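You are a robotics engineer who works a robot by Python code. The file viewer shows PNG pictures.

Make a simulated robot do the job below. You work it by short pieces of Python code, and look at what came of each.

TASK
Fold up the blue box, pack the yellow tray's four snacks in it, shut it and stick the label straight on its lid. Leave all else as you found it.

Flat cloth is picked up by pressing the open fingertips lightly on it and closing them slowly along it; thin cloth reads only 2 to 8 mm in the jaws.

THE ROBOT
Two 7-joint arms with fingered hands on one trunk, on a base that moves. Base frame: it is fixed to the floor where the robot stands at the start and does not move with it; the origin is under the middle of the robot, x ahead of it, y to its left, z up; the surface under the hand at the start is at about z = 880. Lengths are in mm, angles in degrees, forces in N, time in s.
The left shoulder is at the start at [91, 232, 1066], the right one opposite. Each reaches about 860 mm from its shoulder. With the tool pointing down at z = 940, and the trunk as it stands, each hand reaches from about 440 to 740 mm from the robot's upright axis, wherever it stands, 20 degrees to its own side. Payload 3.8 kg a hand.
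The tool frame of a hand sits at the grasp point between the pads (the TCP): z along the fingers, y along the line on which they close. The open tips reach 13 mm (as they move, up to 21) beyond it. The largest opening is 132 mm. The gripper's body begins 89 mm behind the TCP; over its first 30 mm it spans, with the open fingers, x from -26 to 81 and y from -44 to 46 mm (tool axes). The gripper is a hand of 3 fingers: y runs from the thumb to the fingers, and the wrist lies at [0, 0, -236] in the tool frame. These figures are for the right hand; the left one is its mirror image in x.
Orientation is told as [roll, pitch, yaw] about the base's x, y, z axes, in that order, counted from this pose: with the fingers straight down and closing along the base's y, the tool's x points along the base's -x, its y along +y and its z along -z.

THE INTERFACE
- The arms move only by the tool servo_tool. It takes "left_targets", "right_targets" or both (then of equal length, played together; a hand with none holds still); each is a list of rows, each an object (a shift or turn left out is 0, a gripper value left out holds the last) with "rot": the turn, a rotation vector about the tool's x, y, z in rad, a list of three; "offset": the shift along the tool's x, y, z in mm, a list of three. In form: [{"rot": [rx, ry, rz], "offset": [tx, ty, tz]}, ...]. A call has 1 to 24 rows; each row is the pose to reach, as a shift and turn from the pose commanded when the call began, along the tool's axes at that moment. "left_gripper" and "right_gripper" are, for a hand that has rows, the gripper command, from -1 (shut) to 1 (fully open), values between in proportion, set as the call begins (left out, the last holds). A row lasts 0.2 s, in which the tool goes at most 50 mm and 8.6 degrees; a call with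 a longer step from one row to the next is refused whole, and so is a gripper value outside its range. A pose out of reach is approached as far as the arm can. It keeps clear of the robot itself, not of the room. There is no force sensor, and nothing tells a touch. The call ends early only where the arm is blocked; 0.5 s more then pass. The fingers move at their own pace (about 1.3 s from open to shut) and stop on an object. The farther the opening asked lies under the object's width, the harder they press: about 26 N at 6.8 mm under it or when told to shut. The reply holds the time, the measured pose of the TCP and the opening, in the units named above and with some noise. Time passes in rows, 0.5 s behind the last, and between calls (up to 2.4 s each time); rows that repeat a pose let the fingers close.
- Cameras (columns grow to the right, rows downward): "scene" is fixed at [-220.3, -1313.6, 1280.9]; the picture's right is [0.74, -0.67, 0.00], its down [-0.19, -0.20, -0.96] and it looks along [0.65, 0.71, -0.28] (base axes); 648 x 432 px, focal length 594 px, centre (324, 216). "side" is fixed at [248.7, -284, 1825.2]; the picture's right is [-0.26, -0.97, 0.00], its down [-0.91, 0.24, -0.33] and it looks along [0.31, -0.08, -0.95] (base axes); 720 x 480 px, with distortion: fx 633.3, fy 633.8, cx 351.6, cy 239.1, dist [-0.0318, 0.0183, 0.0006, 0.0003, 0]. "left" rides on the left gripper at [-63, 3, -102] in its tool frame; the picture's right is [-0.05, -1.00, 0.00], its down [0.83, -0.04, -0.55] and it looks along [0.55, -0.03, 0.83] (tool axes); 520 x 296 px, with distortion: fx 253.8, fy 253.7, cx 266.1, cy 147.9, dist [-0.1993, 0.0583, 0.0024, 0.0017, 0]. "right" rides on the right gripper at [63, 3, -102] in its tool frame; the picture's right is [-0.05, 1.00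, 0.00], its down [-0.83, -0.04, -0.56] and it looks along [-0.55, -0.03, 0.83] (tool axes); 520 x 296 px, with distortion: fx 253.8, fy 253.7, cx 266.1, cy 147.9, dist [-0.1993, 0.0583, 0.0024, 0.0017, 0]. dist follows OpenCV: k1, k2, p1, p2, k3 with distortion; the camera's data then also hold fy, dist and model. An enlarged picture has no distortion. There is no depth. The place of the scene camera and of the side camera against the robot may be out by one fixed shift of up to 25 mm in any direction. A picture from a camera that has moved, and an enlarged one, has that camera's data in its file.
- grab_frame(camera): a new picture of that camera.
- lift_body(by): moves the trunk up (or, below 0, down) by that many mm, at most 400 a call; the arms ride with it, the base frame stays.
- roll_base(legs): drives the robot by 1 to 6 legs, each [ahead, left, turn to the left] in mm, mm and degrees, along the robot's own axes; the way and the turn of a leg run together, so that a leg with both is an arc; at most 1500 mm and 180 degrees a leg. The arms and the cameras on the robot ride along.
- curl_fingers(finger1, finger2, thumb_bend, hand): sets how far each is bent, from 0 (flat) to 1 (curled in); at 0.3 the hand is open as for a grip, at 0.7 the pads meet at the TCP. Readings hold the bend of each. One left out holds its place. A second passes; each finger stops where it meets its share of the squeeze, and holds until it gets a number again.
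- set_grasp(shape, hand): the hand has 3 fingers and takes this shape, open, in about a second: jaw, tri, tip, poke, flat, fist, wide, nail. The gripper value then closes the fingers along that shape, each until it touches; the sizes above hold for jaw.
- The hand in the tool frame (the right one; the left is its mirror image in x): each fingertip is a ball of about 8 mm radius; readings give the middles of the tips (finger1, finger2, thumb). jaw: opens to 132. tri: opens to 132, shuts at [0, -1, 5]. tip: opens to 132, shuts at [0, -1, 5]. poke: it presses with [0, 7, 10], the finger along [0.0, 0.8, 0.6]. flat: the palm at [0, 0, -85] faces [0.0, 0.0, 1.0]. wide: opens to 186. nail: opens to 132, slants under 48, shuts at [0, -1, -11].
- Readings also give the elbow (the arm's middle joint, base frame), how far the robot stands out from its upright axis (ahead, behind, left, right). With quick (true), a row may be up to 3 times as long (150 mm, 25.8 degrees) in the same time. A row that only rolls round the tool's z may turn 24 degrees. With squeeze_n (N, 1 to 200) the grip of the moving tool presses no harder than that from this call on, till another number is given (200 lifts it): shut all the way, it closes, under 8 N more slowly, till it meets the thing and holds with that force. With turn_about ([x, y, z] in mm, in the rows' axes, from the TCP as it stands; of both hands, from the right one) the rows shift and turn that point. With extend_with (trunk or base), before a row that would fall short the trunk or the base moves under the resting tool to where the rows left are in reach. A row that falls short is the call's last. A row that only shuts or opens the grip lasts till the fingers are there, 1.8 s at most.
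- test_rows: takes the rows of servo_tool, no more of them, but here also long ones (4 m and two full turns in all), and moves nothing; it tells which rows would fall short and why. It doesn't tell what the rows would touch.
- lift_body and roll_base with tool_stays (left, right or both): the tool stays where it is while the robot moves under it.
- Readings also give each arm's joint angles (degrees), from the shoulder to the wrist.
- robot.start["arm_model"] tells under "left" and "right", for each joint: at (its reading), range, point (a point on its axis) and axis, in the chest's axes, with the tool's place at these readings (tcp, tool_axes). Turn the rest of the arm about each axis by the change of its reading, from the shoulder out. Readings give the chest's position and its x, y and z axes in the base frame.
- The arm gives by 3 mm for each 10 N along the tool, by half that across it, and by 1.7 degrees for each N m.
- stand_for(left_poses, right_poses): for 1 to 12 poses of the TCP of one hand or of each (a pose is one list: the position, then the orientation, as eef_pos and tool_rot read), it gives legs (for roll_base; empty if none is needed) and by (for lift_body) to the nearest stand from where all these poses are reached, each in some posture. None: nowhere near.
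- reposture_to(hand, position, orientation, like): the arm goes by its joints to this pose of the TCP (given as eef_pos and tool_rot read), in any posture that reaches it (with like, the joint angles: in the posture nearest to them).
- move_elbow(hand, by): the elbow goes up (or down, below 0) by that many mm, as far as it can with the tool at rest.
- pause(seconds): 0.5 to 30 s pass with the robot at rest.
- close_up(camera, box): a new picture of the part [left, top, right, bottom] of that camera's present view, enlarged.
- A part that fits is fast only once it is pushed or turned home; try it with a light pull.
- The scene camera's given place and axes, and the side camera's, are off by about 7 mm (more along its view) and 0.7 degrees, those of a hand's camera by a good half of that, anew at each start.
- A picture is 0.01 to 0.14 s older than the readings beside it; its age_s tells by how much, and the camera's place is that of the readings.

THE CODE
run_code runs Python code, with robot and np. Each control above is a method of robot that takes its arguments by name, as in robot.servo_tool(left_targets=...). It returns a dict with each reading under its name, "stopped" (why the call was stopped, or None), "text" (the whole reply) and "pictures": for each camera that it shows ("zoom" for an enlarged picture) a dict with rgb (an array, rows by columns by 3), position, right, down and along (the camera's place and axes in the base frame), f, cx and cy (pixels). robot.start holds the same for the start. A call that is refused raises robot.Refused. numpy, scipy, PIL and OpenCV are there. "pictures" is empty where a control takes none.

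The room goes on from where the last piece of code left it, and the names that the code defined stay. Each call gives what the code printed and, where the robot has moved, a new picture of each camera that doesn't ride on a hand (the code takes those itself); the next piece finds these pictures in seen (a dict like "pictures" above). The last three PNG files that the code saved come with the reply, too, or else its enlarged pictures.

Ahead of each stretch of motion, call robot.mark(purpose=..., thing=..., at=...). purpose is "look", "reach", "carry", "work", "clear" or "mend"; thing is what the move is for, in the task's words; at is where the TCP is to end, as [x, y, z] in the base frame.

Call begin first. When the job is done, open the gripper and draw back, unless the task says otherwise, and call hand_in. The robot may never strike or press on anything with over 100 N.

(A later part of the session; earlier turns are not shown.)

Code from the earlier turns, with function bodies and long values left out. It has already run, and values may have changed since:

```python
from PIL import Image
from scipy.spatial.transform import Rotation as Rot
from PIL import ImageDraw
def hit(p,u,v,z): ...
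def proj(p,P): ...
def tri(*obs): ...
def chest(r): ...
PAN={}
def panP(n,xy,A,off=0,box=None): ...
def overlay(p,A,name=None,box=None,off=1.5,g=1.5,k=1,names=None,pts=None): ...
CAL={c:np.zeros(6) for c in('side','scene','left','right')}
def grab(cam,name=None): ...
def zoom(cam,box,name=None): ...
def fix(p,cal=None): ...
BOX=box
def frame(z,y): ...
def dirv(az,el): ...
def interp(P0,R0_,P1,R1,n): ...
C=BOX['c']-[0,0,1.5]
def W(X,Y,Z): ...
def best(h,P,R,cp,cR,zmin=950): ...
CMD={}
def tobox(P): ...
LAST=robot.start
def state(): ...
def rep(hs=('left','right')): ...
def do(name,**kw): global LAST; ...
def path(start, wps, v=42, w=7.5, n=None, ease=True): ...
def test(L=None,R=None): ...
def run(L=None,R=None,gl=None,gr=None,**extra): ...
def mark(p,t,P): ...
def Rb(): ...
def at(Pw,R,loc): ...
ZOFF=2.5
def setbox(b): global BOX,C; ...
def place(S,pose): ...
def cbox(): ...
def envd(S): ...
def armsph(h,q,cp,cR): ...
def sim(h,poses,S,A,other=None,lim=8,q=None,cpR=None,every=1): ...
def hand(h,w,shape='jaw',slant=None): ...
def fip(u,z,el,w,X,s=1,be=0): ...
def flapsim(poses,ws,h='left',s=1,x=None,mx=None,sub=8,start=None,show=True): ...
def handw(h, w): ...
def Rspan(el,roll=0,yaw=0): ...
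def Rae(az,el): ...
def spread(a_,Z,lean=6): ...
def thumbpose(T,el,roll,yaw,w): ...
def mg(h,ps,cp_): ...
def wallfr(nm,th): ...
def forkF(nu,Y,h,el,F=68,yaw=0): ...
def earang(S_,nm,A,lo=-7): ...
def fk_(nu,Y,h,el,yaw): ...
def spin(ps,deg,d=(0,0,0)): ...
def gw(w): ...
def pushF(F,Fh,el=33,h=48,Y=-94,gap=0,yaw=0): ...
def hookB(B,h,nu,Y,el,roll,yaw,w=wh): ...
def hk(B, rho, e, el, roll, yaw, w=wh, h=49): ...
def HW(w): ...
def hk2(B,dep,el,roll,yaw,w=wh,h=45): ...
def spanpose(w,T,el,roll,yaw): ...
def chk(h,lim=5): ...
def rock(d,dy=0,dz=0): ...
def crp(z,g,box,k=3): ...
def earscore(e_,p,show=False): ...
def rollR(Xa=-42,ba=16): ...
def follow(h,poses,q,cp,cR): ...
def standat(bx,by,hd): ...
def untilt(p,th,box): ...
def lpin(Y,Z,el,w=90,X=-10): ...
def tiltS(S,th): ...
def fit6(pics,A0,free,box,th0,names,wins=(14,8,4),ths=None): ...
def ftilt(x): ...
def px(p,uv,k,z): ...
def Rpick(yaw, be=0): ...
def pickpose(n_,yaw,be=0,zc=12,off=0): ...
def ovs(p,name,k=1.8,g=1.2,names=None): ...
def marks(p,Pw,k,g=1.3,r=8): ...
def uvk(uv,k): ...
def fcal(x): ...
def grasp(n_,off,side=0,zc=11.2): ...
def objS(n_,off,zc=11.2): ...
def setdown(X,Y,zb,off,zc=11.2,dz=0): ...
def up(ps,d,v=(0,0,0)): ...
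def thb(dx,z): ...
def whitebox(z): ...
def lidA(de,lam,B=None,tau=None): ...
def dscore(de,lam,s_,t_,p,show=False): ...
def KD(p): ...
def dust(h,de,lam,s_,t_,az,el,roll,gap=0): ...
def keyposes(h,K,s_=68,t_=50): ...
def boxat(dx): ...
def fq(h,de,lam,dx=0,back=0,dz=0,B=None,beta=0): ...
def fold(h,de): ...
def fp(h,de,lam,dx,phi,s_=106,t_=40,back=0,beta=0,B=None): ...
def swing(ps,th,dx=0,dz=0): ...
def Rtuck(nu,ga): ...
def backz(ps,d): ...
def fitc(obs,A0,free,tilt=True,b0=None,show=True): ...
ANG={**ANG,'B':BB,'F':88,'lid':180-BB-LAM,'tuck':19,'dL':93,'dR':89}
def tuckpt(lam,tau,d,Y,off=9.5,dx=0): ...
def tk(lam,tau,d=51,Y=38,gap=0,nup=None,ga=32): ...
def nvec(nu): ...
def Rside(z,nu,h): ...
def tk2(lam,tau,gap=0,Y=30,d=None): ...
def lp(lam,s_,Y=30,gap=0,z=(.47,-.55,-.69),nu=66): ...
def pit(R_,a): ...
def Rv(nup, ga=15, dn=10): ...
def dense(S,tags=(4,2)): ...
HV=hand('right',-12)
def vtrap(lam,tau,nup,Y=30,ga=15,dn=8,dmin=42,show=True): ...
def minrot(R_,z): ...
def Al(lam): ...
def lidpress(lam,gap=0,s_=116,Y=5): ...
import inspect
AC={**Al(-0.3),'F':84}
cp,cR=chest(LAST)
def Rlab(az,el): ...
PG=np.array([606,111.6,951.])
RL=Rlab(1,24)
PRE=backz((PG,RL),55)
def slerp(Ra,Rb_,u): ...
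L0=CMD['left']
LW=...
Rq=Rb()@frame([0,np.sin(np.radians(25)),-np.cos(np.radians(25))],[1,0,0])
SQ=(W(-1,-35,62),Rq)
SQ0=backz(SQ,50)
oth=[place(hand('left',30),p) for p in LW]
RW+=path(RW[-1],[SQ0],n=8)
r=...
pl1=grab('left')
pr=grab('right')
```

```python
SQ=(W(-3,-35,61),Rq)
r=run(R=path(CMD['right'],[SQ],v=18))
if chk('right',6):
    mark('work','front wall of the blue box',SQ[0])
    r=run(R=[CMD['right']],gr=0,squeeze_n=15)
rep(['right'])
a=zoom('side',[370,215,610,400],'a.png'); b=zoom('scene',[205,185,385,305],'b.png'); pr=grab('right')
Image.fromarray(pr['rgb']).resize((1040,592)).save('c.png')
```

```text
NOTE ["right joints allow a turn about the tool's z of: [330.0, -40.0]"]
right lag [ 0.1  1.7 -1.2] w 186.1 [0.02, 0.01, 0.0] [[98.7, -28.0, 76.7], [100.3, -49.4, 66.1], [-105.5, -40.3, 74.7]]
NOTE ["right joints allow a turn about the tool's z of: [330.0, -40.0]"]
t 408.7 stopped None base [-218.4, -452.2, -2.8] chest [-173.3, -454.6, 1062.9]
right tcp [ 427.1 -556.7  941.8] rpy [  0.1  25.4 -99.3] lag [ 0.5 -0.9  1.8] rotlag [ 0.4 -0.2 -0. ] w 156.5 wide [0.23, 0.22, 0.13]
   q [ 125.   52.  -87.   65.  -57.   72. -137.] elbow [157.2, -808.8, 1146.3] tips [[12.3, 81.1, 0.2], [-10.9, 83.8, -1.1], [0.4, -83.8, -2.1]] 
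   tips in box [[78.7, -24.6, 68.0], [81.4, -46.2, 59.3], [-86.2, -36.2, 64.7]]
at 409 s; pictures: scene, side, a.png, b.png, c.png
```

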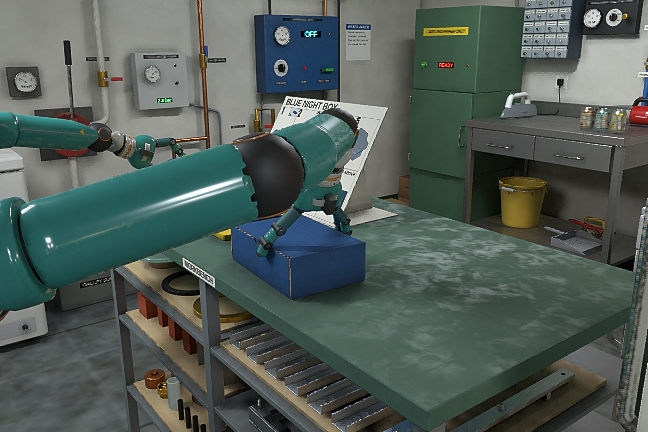

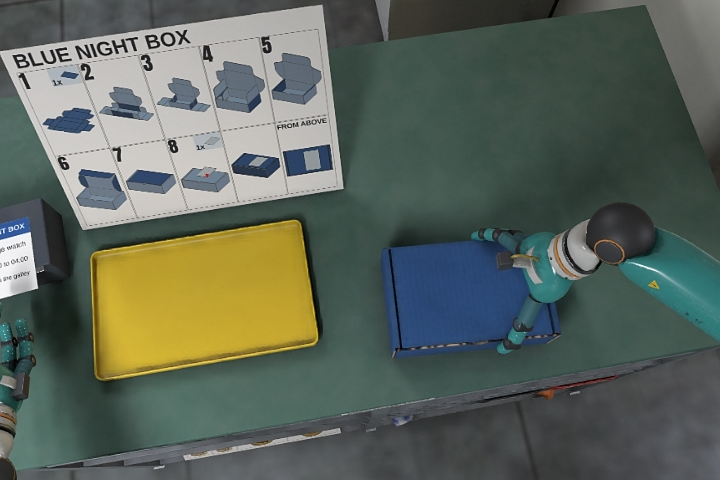

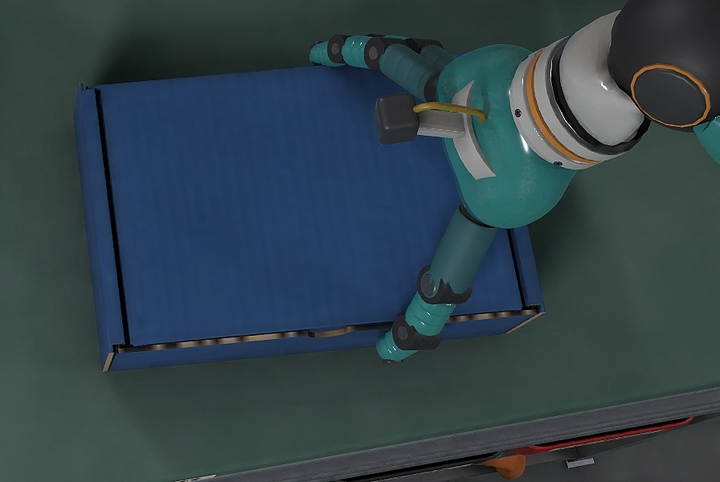

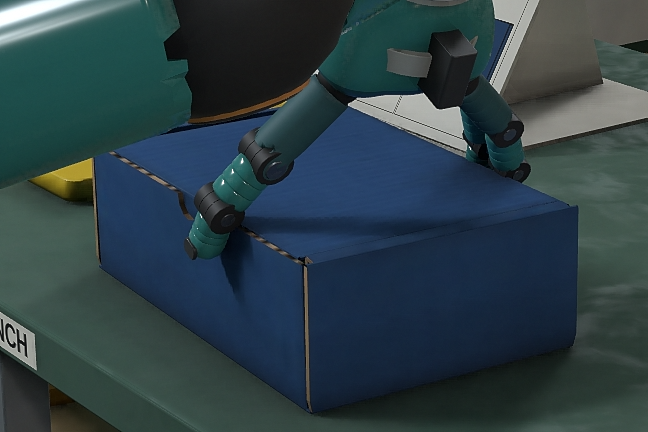

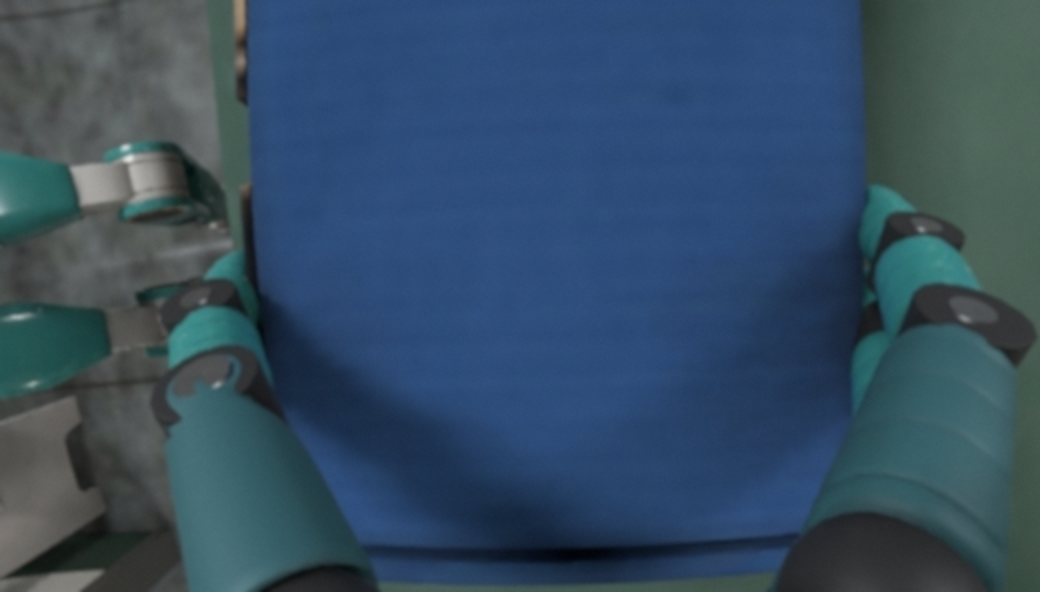

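```python
zl=zoom('left',[240,0,340,160],'a.png'); zs=zoom('side',[0,200,100,320],'b.png'); print(zl['rgb'].shape,zs['rgb'].shape); rep(['left'])
```

```text
(295, 520, 3) (482, 720, 3)
t 408.7 stopped None base [-218.4, -452.2, -2.8] chest [-173.3, -454.6, 1062.9]
left tcp [555.4 113.1 974.7] rpy [-66.   0.  91.] lag [-0.4  2.4  1.3] rotlag [ 0. -0. -0.] w 29.9 jaw [0.61, 0.61, 0.61]
   q [105.  92. -92.  62. -52.  14. -21.] elbow [48.9, 51.9, 1120.3] tips [[-11.9, 23.6, 6.7], [12.3, 22.9, 5.0], [-0.1, -23.8, 4.1]] 
   tips in box [[10.5, 657.0, 71.4], [13.5, 633.0, 72.7], [29.2, 648.5, 115.8]]
at 409 s; pictures: a.png, b.png
```

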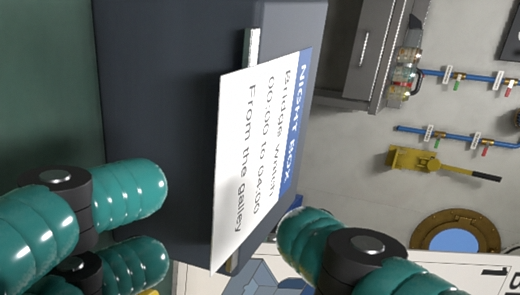

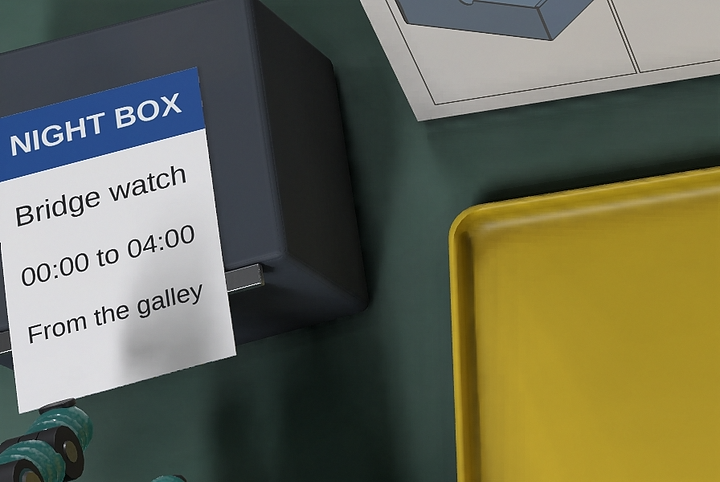

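```python
print(CAL.keys(), CAL.get('left'))
fl=fix(zl);fs=fix(zs)
NL=tri((fl,218.5,75.5),(fs,20,413)); NR=tri((fl,210.5,272.5),(fs,235.5,355.5)); print(NL,NR, np.linalg.norm(NL[0]-NR[0]))
zz=(NL[0][2]+NR[0][2])/2
print('far left by hand cam',hit(fl,311,47,zz),'near',hit(fl,218.5,75.5,zz),hit(fl,210.5,272.5,zz))
print('bar',hit(fs,228,290,zz-1),hit(fs,262,283,zz-1),hit(fs,226,272,zz-1), hit(fl,245,29,zz-1),hit(fl,259,29,zz-1))
print('far right',hit(fs,198,67,zz))
S=state();print(S['left_w'])
I=Image.fromarray(fl['rgb']).resize((1560,885),Image.BICUBIC);d=ImageDraw.Draw(I)
for P in S['left_w']:
    for dz in (0,ZOFF):
        u,v=(proj(fl,np.array([P+[0,0,dz]]))[0]+.5)*3-.5; rr=8*fl['f']/((P-fl['position'])@fl['along'])*3; d.ellipse([u-rr,v-rr,u+rr,v+rr],outline=(255,0,0) if dz==0 else (255,255,0))
I.save('a.png')
I=Image.fromarray(fs['rgb']);d=ImageDraw.Draw(I)
for P in S['left_w']:
    u,v=proj(fs,np.array([P+[0,0,ZOFF]]))[0]; rr=8*fs['f']/((P-fs['position'])@fs['along']); d.ellipse([u-rr,v-rr,u+rr,v+rr],outline=(255,255,0))
I.save('b.png')
```

```text
dict_keys(['side', 'scene', 'left', 'right']) [-0.6  5.1  2.7 -0.1 -0.6 -0.3]
(array([594.6, 149.2, 953.6]), [0.14538971644417534, 0.1453897164442213]) (array([596.1,  73.9, 954. ]), [0.5996163402628731, 0.5996163402629322]) 75.3805541783194
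far left by hand cam [714.7 151.2 953.8] near [594.3 149.4 953.8] [597.7  73.4 953.8]
bar [621.2  74.  952.8] [620.7  61.9 952.8] [628.2  74.  952.8] [616.9 161.6 952.8] [631.4 161.3 952.8]
far right [710.1  75.5 953.8]
[[551.7 124.9 950.4]
 [550.9 100.7 951.7]
 [568.8 113.4 994.8]]
at 409 s; pictures: a.png, b.png
```

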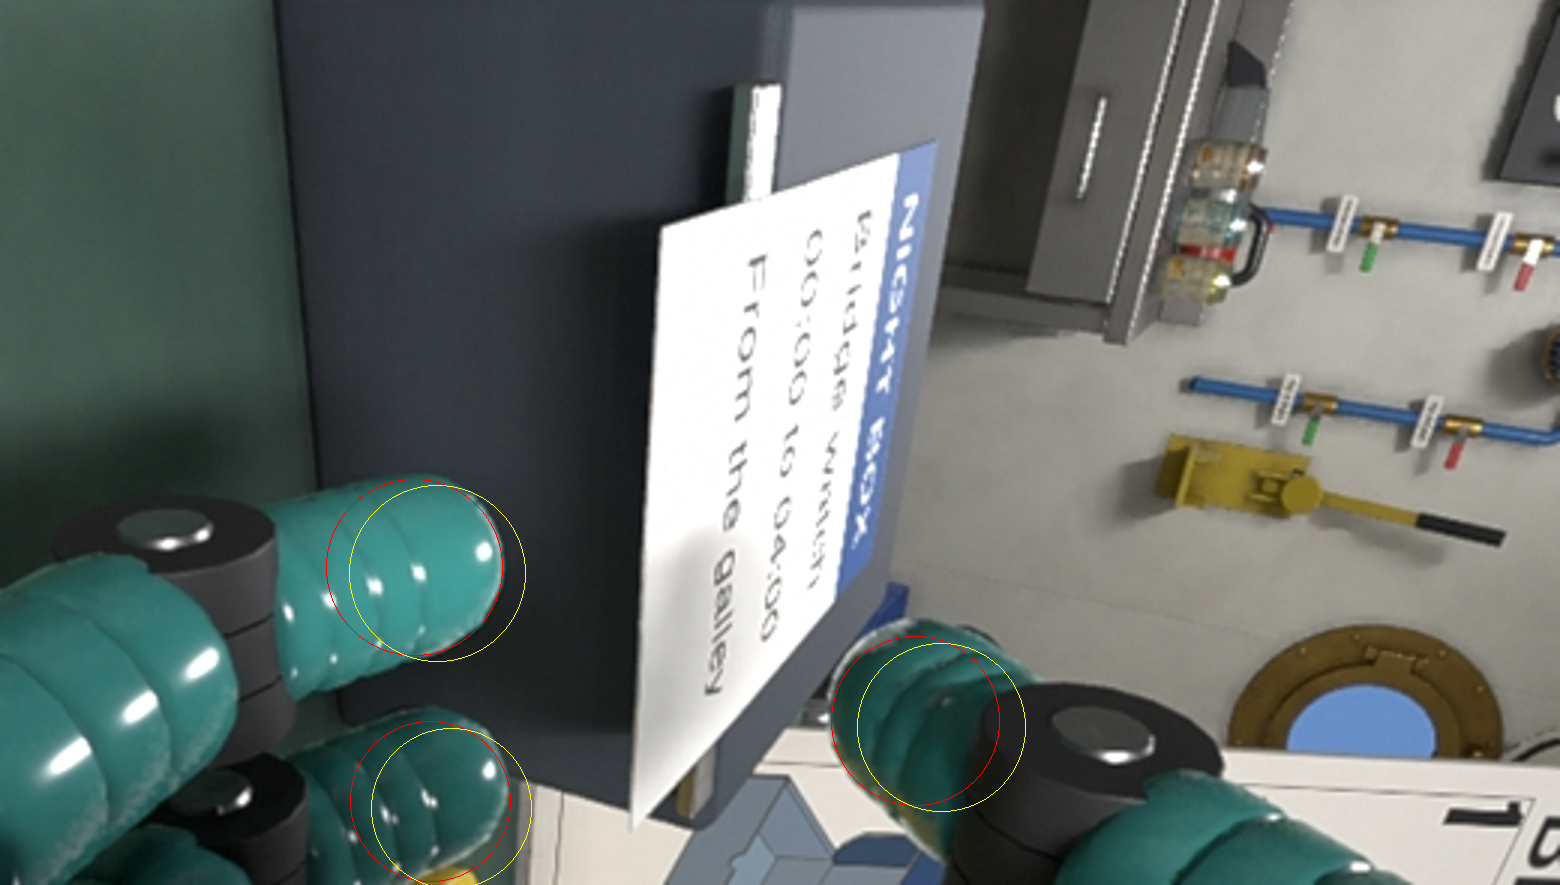

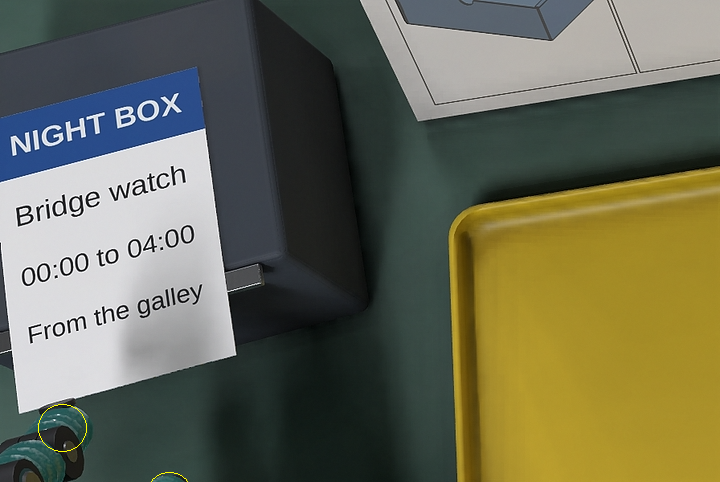

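```python
RL=Rlab(1.0,24)
PC=np.array([608.3,111.7,954.])
GL=at(PC-np.array([0,1.2,0.6]),RL,(0,-1.2,4))
print(GL[0])
R10=Rb()@frame([0,np.sin(np.radians(8)),-np.cos(np.radians(8))],[1,0,0])
RW=path(CMD['right'],[backz(SQ,60)],n=4)
LW=path(CMD['left'],[GL],n=4)
mark('reach','label',GL[0])
r=run(L=LW,R=RW,gr=132,squeeze_n=15)
rep()
zl=zoom('left',[240,0,340,200],'a.png'); a=zoom('side',[370,215,610,400],'b.png'); b=zoom('scene',[205,185,385,305],'c.png')
```

```text
[604.2 110.4 953.9]
NOTE ["left joints allow a turn about the tool's z of: [140.0, -260.0]", "right joints allow a turn about the tool's z of: [330.0, -30.0]"]
t 410.0 stopped None base [-218.4, -452.2, -2.8] chest [-173.2, -454.4, 1062.4]
left tcp [602.4 113.3 955.1] rpy [-65.9  -0.   91. ] lag [-1.8  2.9  1.2] rotlag [-0.   0.1 -0. ] w 29.9 jaw [0.61, 0.61, 0.61]
   q [ 99.  78. -80.  40. -44.  21. -35.] elbow [106.3, 15.2, 1078.4] tips [[-11.9, 23.6, 6.7], [12.3, 22.9, 5.0], [-0.1, -23.8, 4.1]] 
   tips in box [[56.8, 664.8, 51.8], [59.8, 640.8, 53.2], [75.6, 656.3, 96.2]]
right tcp [ 423.2 -578.6  991.7] rpy [  0.   25.4 -99.2] lag [ 0.7  2.3 -2.7] rotlag [ 0.4 -0.1  0.1] w 185.2 wide [0.02, 0.03, 0.0]
   q [ 130.   55.  -88.   62.  -54.   78. -139.] elbow [144.4, -816.7, 1171.8] tips [[11.1, 102.8, -13.6], [-12.4, 101.2, -12.0], [-0.6, -100.8, -16.1]] 
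   tips in box [[100.1, -53.6, 129.7], [98.6, -74.2, 118.2], [-103.5, -65.6, 127.0]]
at 410 s; pictures: scene, side, a.png, b.png, c.png
```

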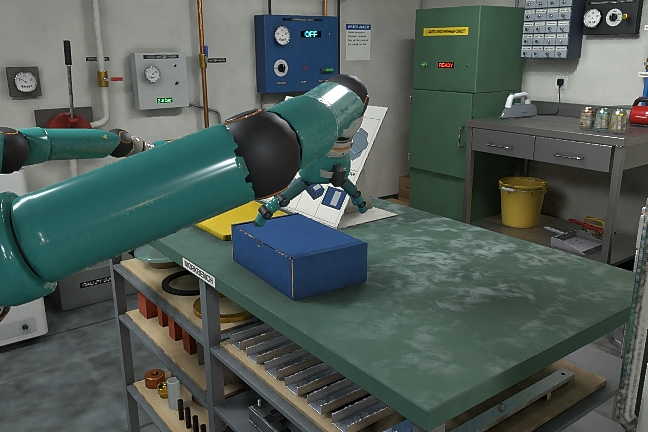

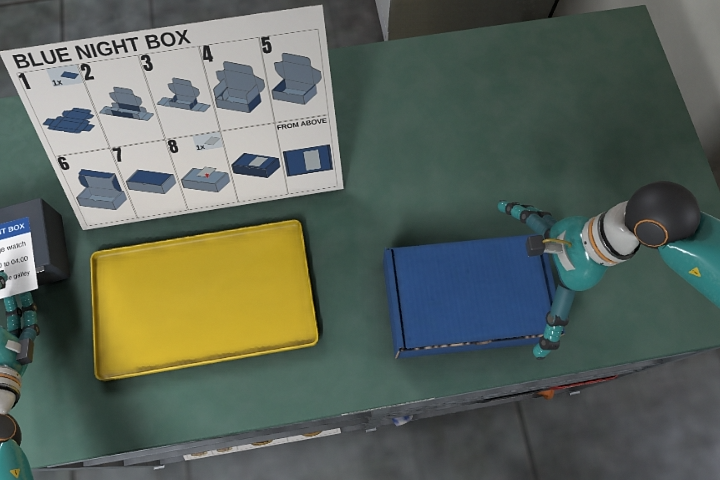

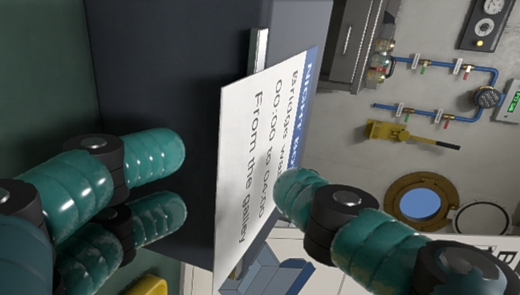

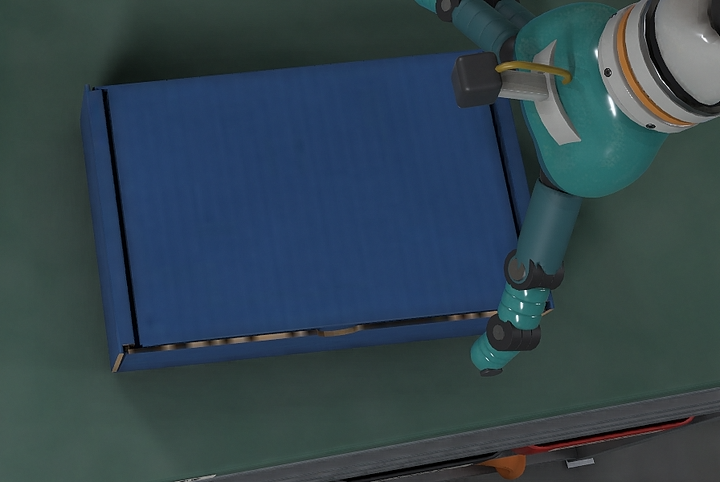

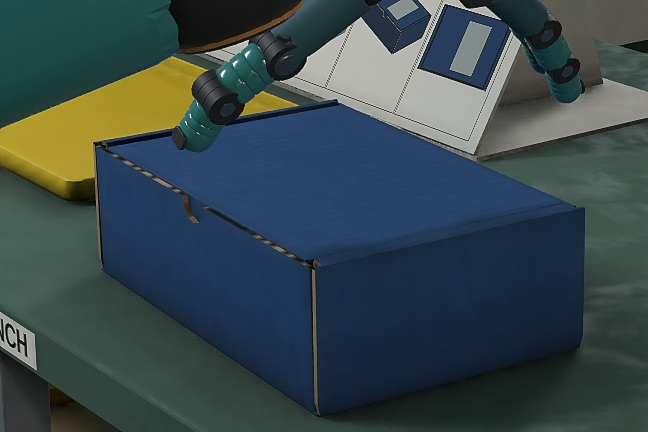

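```python
RWAIT=(W(35,-110,135),R10)
RW=path(CMD['right'],[RWAIT],n=7)
print(best('right',*RWAIT,*chest(LAST)))
mark('reach','label',GL[0])
r=run(L=[CMD['left']],R=RW,gl=0,gr=0,squeeze_n=15)
rep()
zl=zoom('left',[240,0,340,200],'a.png'); zs=zoom('side',[0,200,100,320],'b.png')
```

```text
| [ 137   41 -103   34  -54   94 -152] m20 el[ 161 -735 1192] | [ 141   39 -117   34  139  -91   25] m24 el[ 157 -727 1204]
NOTE ["left joints allow a turn about the tool's z of: [140.0, -260.0]", "right joints allow a turn about the tool's z of: [330.0, -20.0]"]
t 411.9 stopped None base [-218.4, -452.2, -2.8] chest [-173.0, -454.5, 1062.4]
left tcp [604.5 112.7 955.9] rpy [-66.2  -0.1  91.1] lag [0.3 2.3 2. ] rotlag [ 0.1 -0.2  0.1] w 0.0 jaw [0.72, 0.72, 0.7]
   q [ 99.  78. -80.  40. -44.  21. -35.] elbow [105.5, 15.4, 1081.4] tips [[-12.0, 3.9, 5.1], [12.1, 3.4, 4.1], [-0.1, -8.6, 3.6]] 
   tips in box [[65.4, 665.9, 71.3], [69.0, 642.0, 72.1], [71.2, 654.8, 83.3]]
right tcp [ 453.5 -635.8 1013.7] rpy [ -0.2   8.3 -99.1] lag [ 1.5  0.2 -0.3] rotlag [0.3 0.1 0.2] w 137.0 wide [0.27, 0.3, 0.24]
   q [ 135.   40.  -94.   32.  -61.   97. -151.] elbow [162.1, -732.0, 1181.1] tips [[11.8, 76.6, 3.6], [-12.0, 74.0, 5.1], [-0.4, -76.0, 2.6]] 
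   tips in box [[113.0, -97.1, 132.6], [110.5, -120.4, 127.7], [-39.5, -109.9, 132.3]]
at 412 s; pictures: scene, side, a.png, b.png
```

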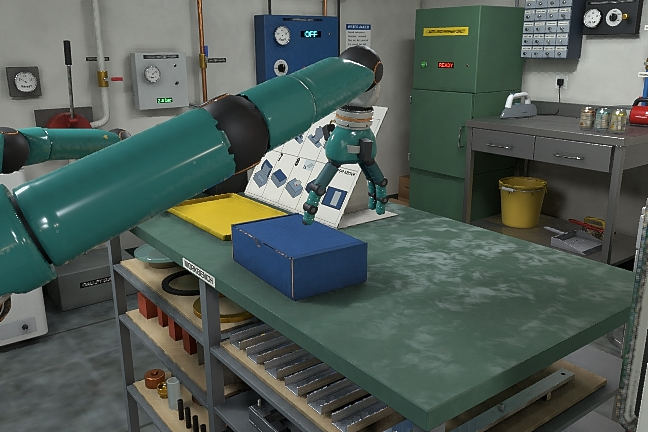

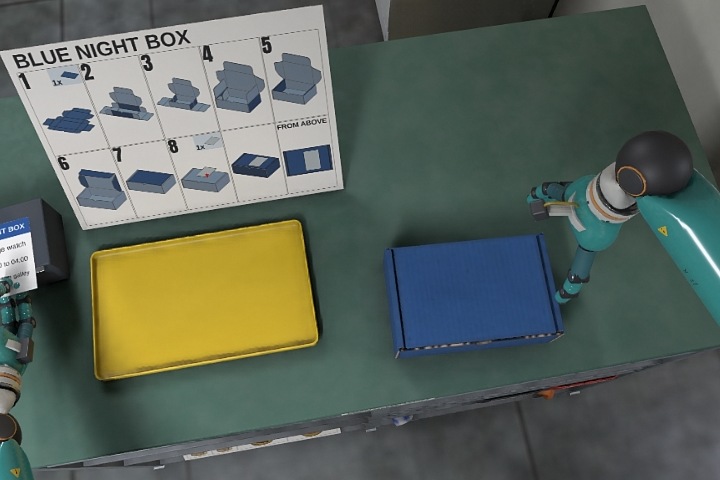

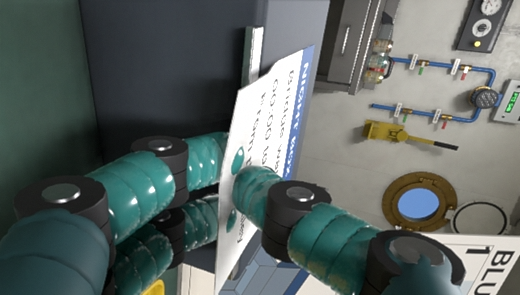

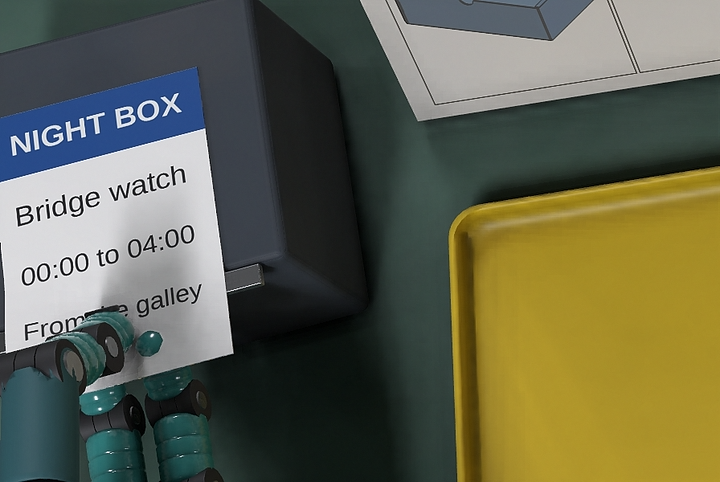

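```python
pl_=[(GL[0]+np.array([0.25*d,0,d]),RL) for d in (5,12,20,28,36)]
print(best('left',GL[0]+np.array([15,0,60]),RL,*chest(LAST)))
mark('carry','label',GL[0]+np.array([15,0,75]))
r=run(L=pl_)
rep()
zl=zoom('left',[220,0,340,200],'a.png'); zs=zoom('side',[0,200,100,320],'b.png')
```

```text
| [110  74 -89  28 -39  29 -38] m26 el[ 130  -13 1103] | [107  47  79  29 -11 -56 124] m27 el[ 178  -85 1065]
NOTE ["left joints allow a turn about the tool's z of: [140.0, -240.0]"]
t 414.0 stopped None base [-218.4, -452.2, -2.8] chest [-173.0, -454.5, 1062.4]
left tcp [611.8 109.7 990.5] rpy [-65.9   0.1  91. ] lag [-1.4 -0.7  0.6] rotlag [-0.1  0.1 -0. ] w 0.0 jaw [0.72, 0.72, 0.7]
   q [104.  76. -82.  36. -47.  25. -33.] elbow [112.7, 4.5, 1090.8] tips [[-12.0, 2.9, 5.3], [12.1, 3.4, 4.1], [-0.1, -8.6, 3.6]] 
   tips in box [[73.7, 664.2, 106.7], [76.7, 640.2, 106.7], [78.9, 653.0, 117.9]]
right tcp [ 455.3 -635.9 1014.2] rpy [ -0.1   8.3 -99.1] lag [3.3 0.1 0.2] rotlag [0.3 0.  0.2] w 76.9 wide [0.49, 0.49, 0.45]
   q [ 135.   40.  -94.   32.  -61.   97. -152.] elbow [163.6, -732.3, 1181.9] tips [[11.8, 42.8, 5.3], [-11.7, 43.3, 5.2], [-0.6, -51.7, 4.3]] 
   tips in box [[81.0, -96.8, 131.6], [81.6, -120.0, 128.3], [-13.4, -109.5, 130.9]]
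at 414 s; pictures: scene, side, a.png, b.png
```

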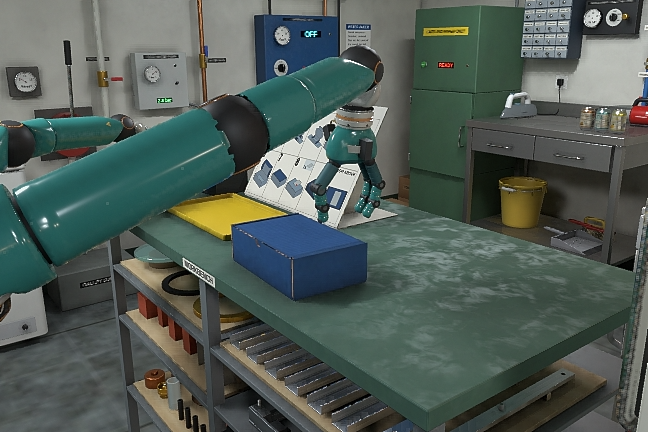

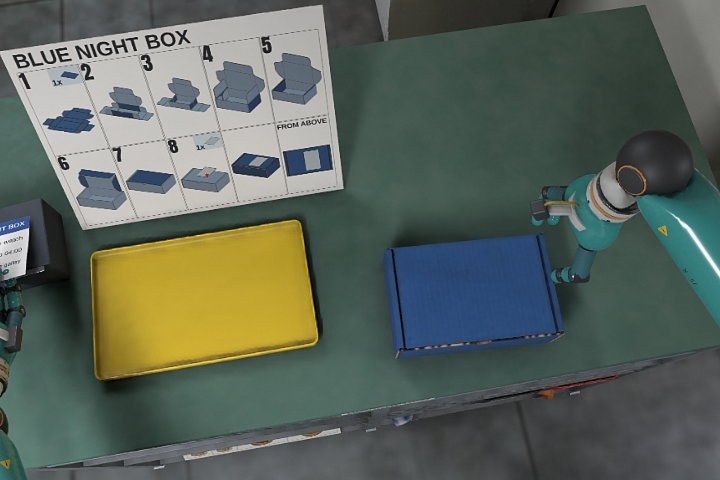

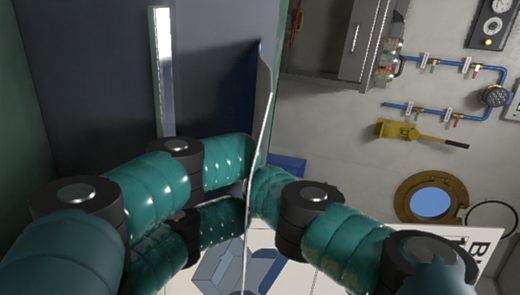

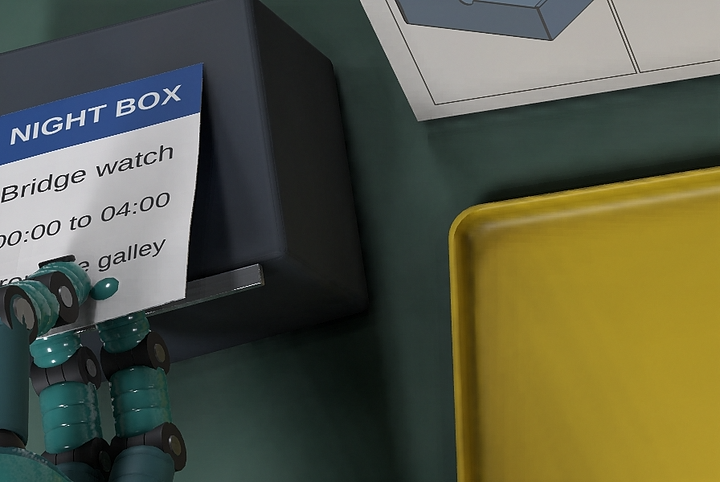

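```python
print(BOX)
za=zoom('side',[375,225,575,365]); zb=zoom('scene',[222,205,378,305])
Image.fromarray(np.clip(za['rgb']*1.8,0,255).astype(np.uint8)).resize((1440,964),Image.BICUBIC).save('a.png')
Image.fromarray(np.clip(zb['rgb']*1.8,0,255).astype(np.uint8)).resize((1296,864),Image.BICUBIC).save('b.png')
```

```text
{'c': array([ 435.2, -521.8,  883. ]), 'yaw': -9.3}
at 416 s; pictures: a.png, b.png
```

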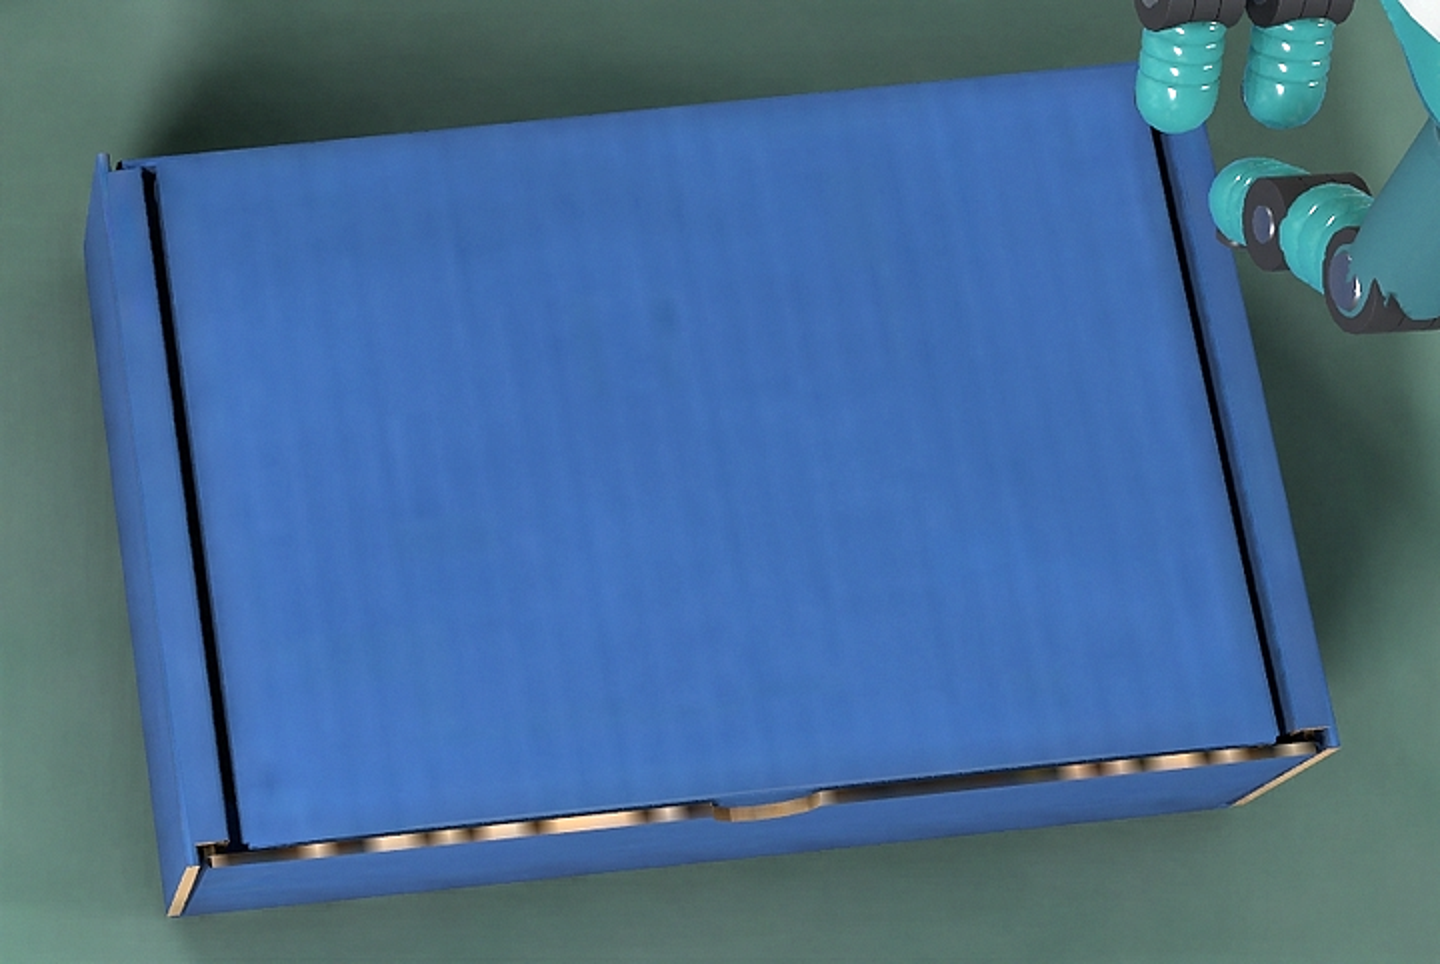

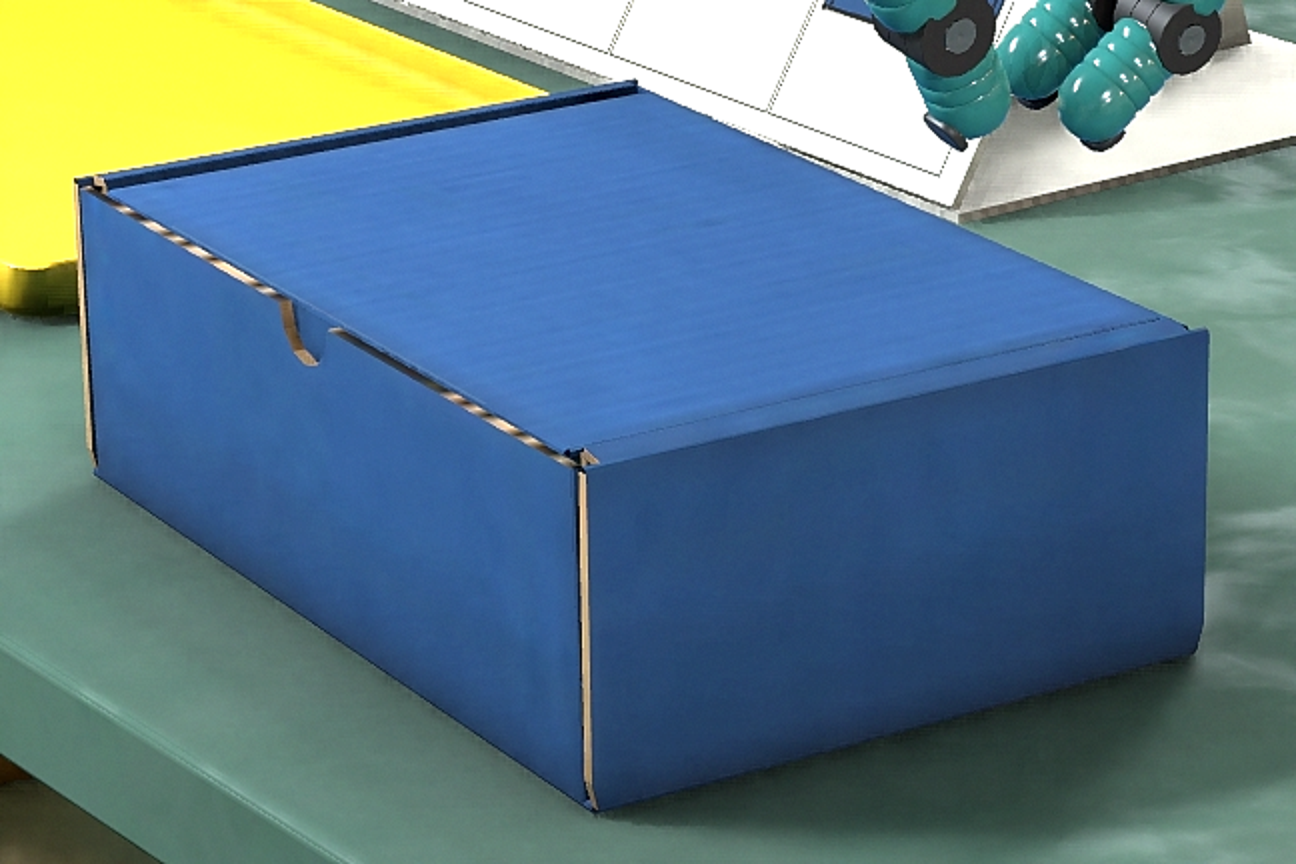

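```python
fa=fix(za);fb=fix(zb)
obs=[(fa,2,'oL',(-75.3,187),(193,867),0),(fa,2,'oL',(-75.3,115.5),(173,915),0),(fa,2,'oL',(75.3,187),(104,155),0),(fa,2,'oR',(-75.3,-187),(1333,748),0),(fa,2,'oR',(-75.3,-115.5),(1238,804),0),
(fa,2,'lid',(289,105),(246,848),-1.5),(fa,2,'lid',(289,-105),(1275,742),-1.5),(fa,2,'lid',(145,105),(158,166),-1.5),(fa,2,'F',(-144.5,113),(213,862),0),(fa,2,'F',(-144.5,-113),(1314,749),0),
(fb,2,'oR',(-75.3,-187),(584,470),0),(fb,2,'oR',(-75.3,-115.5),(593,808),0),(fb,2,'oR',(75.3,-187),(1207,331),0),(fb,2,'oL',(-75.3,187),(79,182),0),(fb,2,'oL',(75.3,187),(635,81),0),(fb,2,'lid',(289,105),(108,191),-1.5),(fb,2,'lid',(145,105),(640,92),-1.5),(fb,2,'F',(-144.5,113),(90,190),0),(fb,2,'F',(-144.5,-113),(574,465),0)]
b_,A_=fitc(obs,{**Al(-0.3),'F':90},['F','B','lid'],tilt=False,b0=BOX)
setbox(b_);AC=A_;print(BOX)
print('lid top corners',tobox(panP('lid',PAN['lid'][3],AC,-1.5,cbox())).round(1))
overlay(fa,AC,'a.png',off=0,g=1.8,k=2,names=['F','lid','oL','oR','sL','sR']);
```

```text
c [ 433.3 -525.6  882.9] yaw/roll/pitch [-9.2 -0.1 -0. ] {'F': np.float64(89.1), 'B': np.float64(92.7), 'lid': np.float64(87.9)} lam -0.5 res [1.2 0.3 0.8 0.8 2.2 0.3 0.9 0.1 0.8 1.2 0.7 0.7 1.  0.6 0.4 1.  0.8 2.  0.8]
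{'c': array([ 433.3, -525.6,  882.9]), 'yaw': -9.18589292958458}
lid top corners [[  70.7  105.    73.9]
 [ -73.3  105.    72.6]
 [ -73.3 -105.    72.6]
 [  70.7 -105.    73.9]]
at 416 s; pictures: a.png
```

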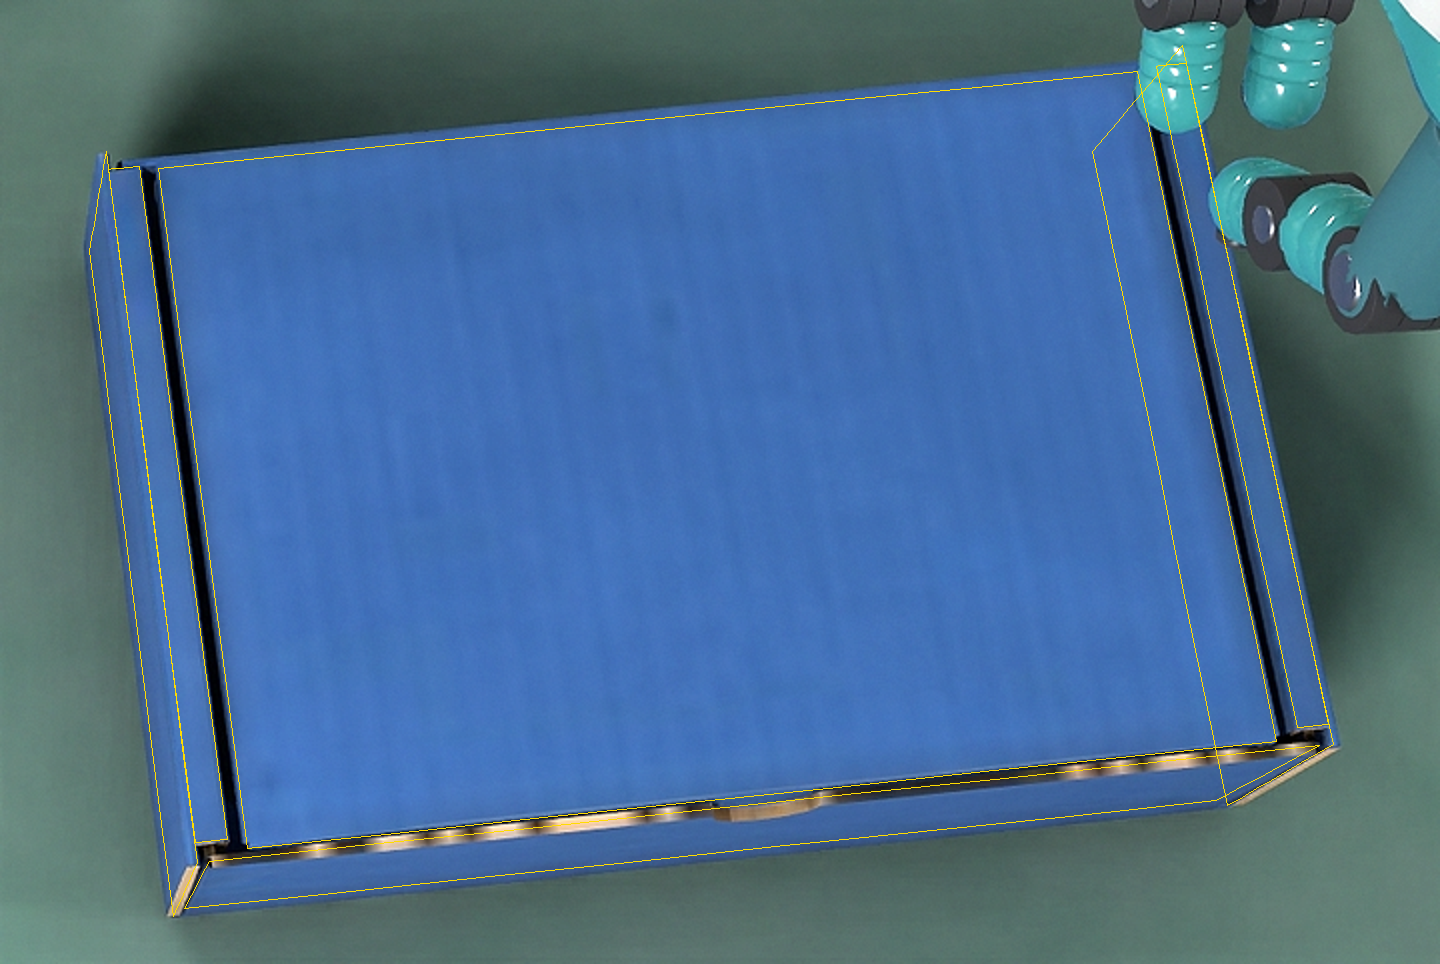

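```python
PIN=(0,-2.6,4.2)
RBL=Rlab(BOX['yaw'],24)
HOV=at(W(-40,-20,74+78),RBL,PIN)
L0=CMD['left']
LW=path(L0,[up(L0,20,(4,0,0))],n=2)
LW+=path(LW[-1],[up(L0,48,(-8,-4,0)),(np.array([555,60,1055.]),RL),(np.array([470,-120,1055.]),slerp(RL,RBL,.4)),(np.array([400,-430,1045.]),RBL),HOV],v=45)
print(len(LW))
S=state();oth=np.vstack([place(HV,S['right']),armsph('right',np.array(LAST['right_joint angles'],float),*chest(LAST))])
ql=sim('left',LW,hand('left',-4),AC,other=oth,lim=15,every=2)
for p in LW[::2]:
    tipP=p[0]+p[1]@np.array([0,15,105.]); e=envd(np.array([[*(tipP+p[1][:,0]*s),1] for s in (-38,38)])); print(tipP.round(),round(e['sheet'].min()),end='; ')
test(L=LW)
```

```text
20
l 0 [ 78. 657. 121.] [105  75 -79  33 -50  28 -33]  
l 2 [ 72. 653. 151.] [107  78 -78  37 -57  29 -26]  
l 4 [ 25. 592. 176.] [114  95 -86  73 -90  25  16]  
l 6 [  1. 509. 176.] [ 109  100  -77   93 -115   32   43]  
l 8 [-22. 427. 176.] [ 104  100  -68  109 -127   42   59]  
l 10 [-32. 342. 174.] [ 102   94  -61  118 -134   55   68]  
l 12 [-38. 257. 171.] [ 104   83  -59  123 -139   68   74]  
l 14 [-43. 172. 169.] [ 112   71  -66  124 -142   78   81]  
l 16 [-48.  86. 166.] [ 123   58  -76  121 -142   83   90]  
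l 18 [-46.   1. 154.] [ 133   44  -86  113 -140   85  100]  
l 19 [-45. -20. 151.] [ 136   40  -89  110 -139   84  102]  
[705. 112. 944.] 56; [699. 109. 973.] 64; [642.  56. 999.] 99; [606. -24. 999.] 125; [ 569. -104.  999.] 152; [ 545. -189.  997.] 166; [ 526. -275.  994.] 174; [ 507. -361.  991.] 182; [ 488. -447.  988.] 192; [ 477. -531.  977.] 219; 20 rows: every row is in reach
left fingertips at the last pose, as now bent (base frame): [[391.0, -527.0, 1025.0], [385.0, -550.0, 1023.0], [393.0, -539.0, 1035.0]]
at 416 s; pictures: scene, side
```

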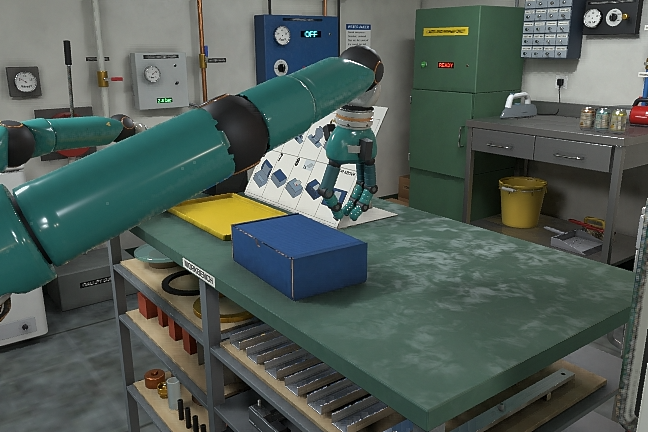

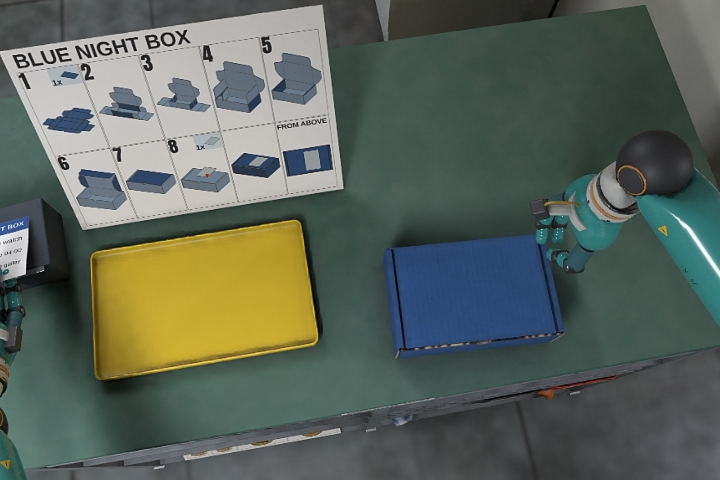

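```python
HOV=at(W(-40,-20,74+105),RBL,PIN)
LW=path(L0,[up(L0,22,(4,0,0))],n=2)
LW+=path(LW[-1],[up(L0,52,(-8,-4,0)),(np.array([555,60,1062.]),RL),(np.array([470,-120,1068.]),slerp(RL,RBL,.4)),(np.array([400,-430,1066.]),RBL),HOV],v=42)
print(len(LW))
mark('carry','label',at(W(-44,-20,96),RBL,PIN)[0])
r=run(L=LW)
rep()
za=zoom('side',[375,215,575,365],'a.png'); zb=zoom('scene',[212,165,378,305],'b.png'); pl1=grab('left'); pr=grab('right')
Image.fromarray(np.hstack([pl1['rgb'],pr['rgb']])).resize((1560,444)).save('c.png')
```

```text
21
NOTE ["left joints allow a turn about the tool's z of: [290.0, -100.0]"]
t 421.1 stopped None base [-218.4, -452.2, -2.8] chest [-173.6, -454.6, 1064.7]
left tcp [ 386.5 -535.3 1057.8] rpy [-66.1  -0.2  80.8] lag [0.7 2.9 0.5] rotlag [ 0.2 -0.1 -0. ] w 0.0 jaw [0.72, 0.71, 0.7]
   q [ 143.   41.  -94.  109. -134.   79.  104.] elbow [171.5, -214.9, 1228.5] tips [[-12.0, 2.9, 5.3], [11.7, 4.7, 3.7], [-0.1, -7.8, 2.7]] 
   tips in box [[-41.0, -5.0, 174.1], [-43.2, -28.7, 173.0], [-39.0, -17.0, 184.9]]
right tcp [ 455.3 -635.7 1014.1] rpy [ -0.2   8.3 -99.1] lag [3.3 0.3 0.1] rotlag [0.3 0.1 0.2] w 0.2 wide [0.73, 0.73, 0.7]
   q [ 135.   40.  -94.   32.  -61.   97. -152.] elbow [163.6, -732.3, 1181.9] tips [[11.8, 1.5, 4.0], [-11.4, 1.3, 3.5], [-0.4, -4.0, 3.3]] 
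   tips in box [[40.8, -92.9, 132.9], [40.6, -115.9, 130.1], [35.3, -105.1, 131.9]]
at 422 s; pictures: scene, side, a.png, b.png, c.png
```

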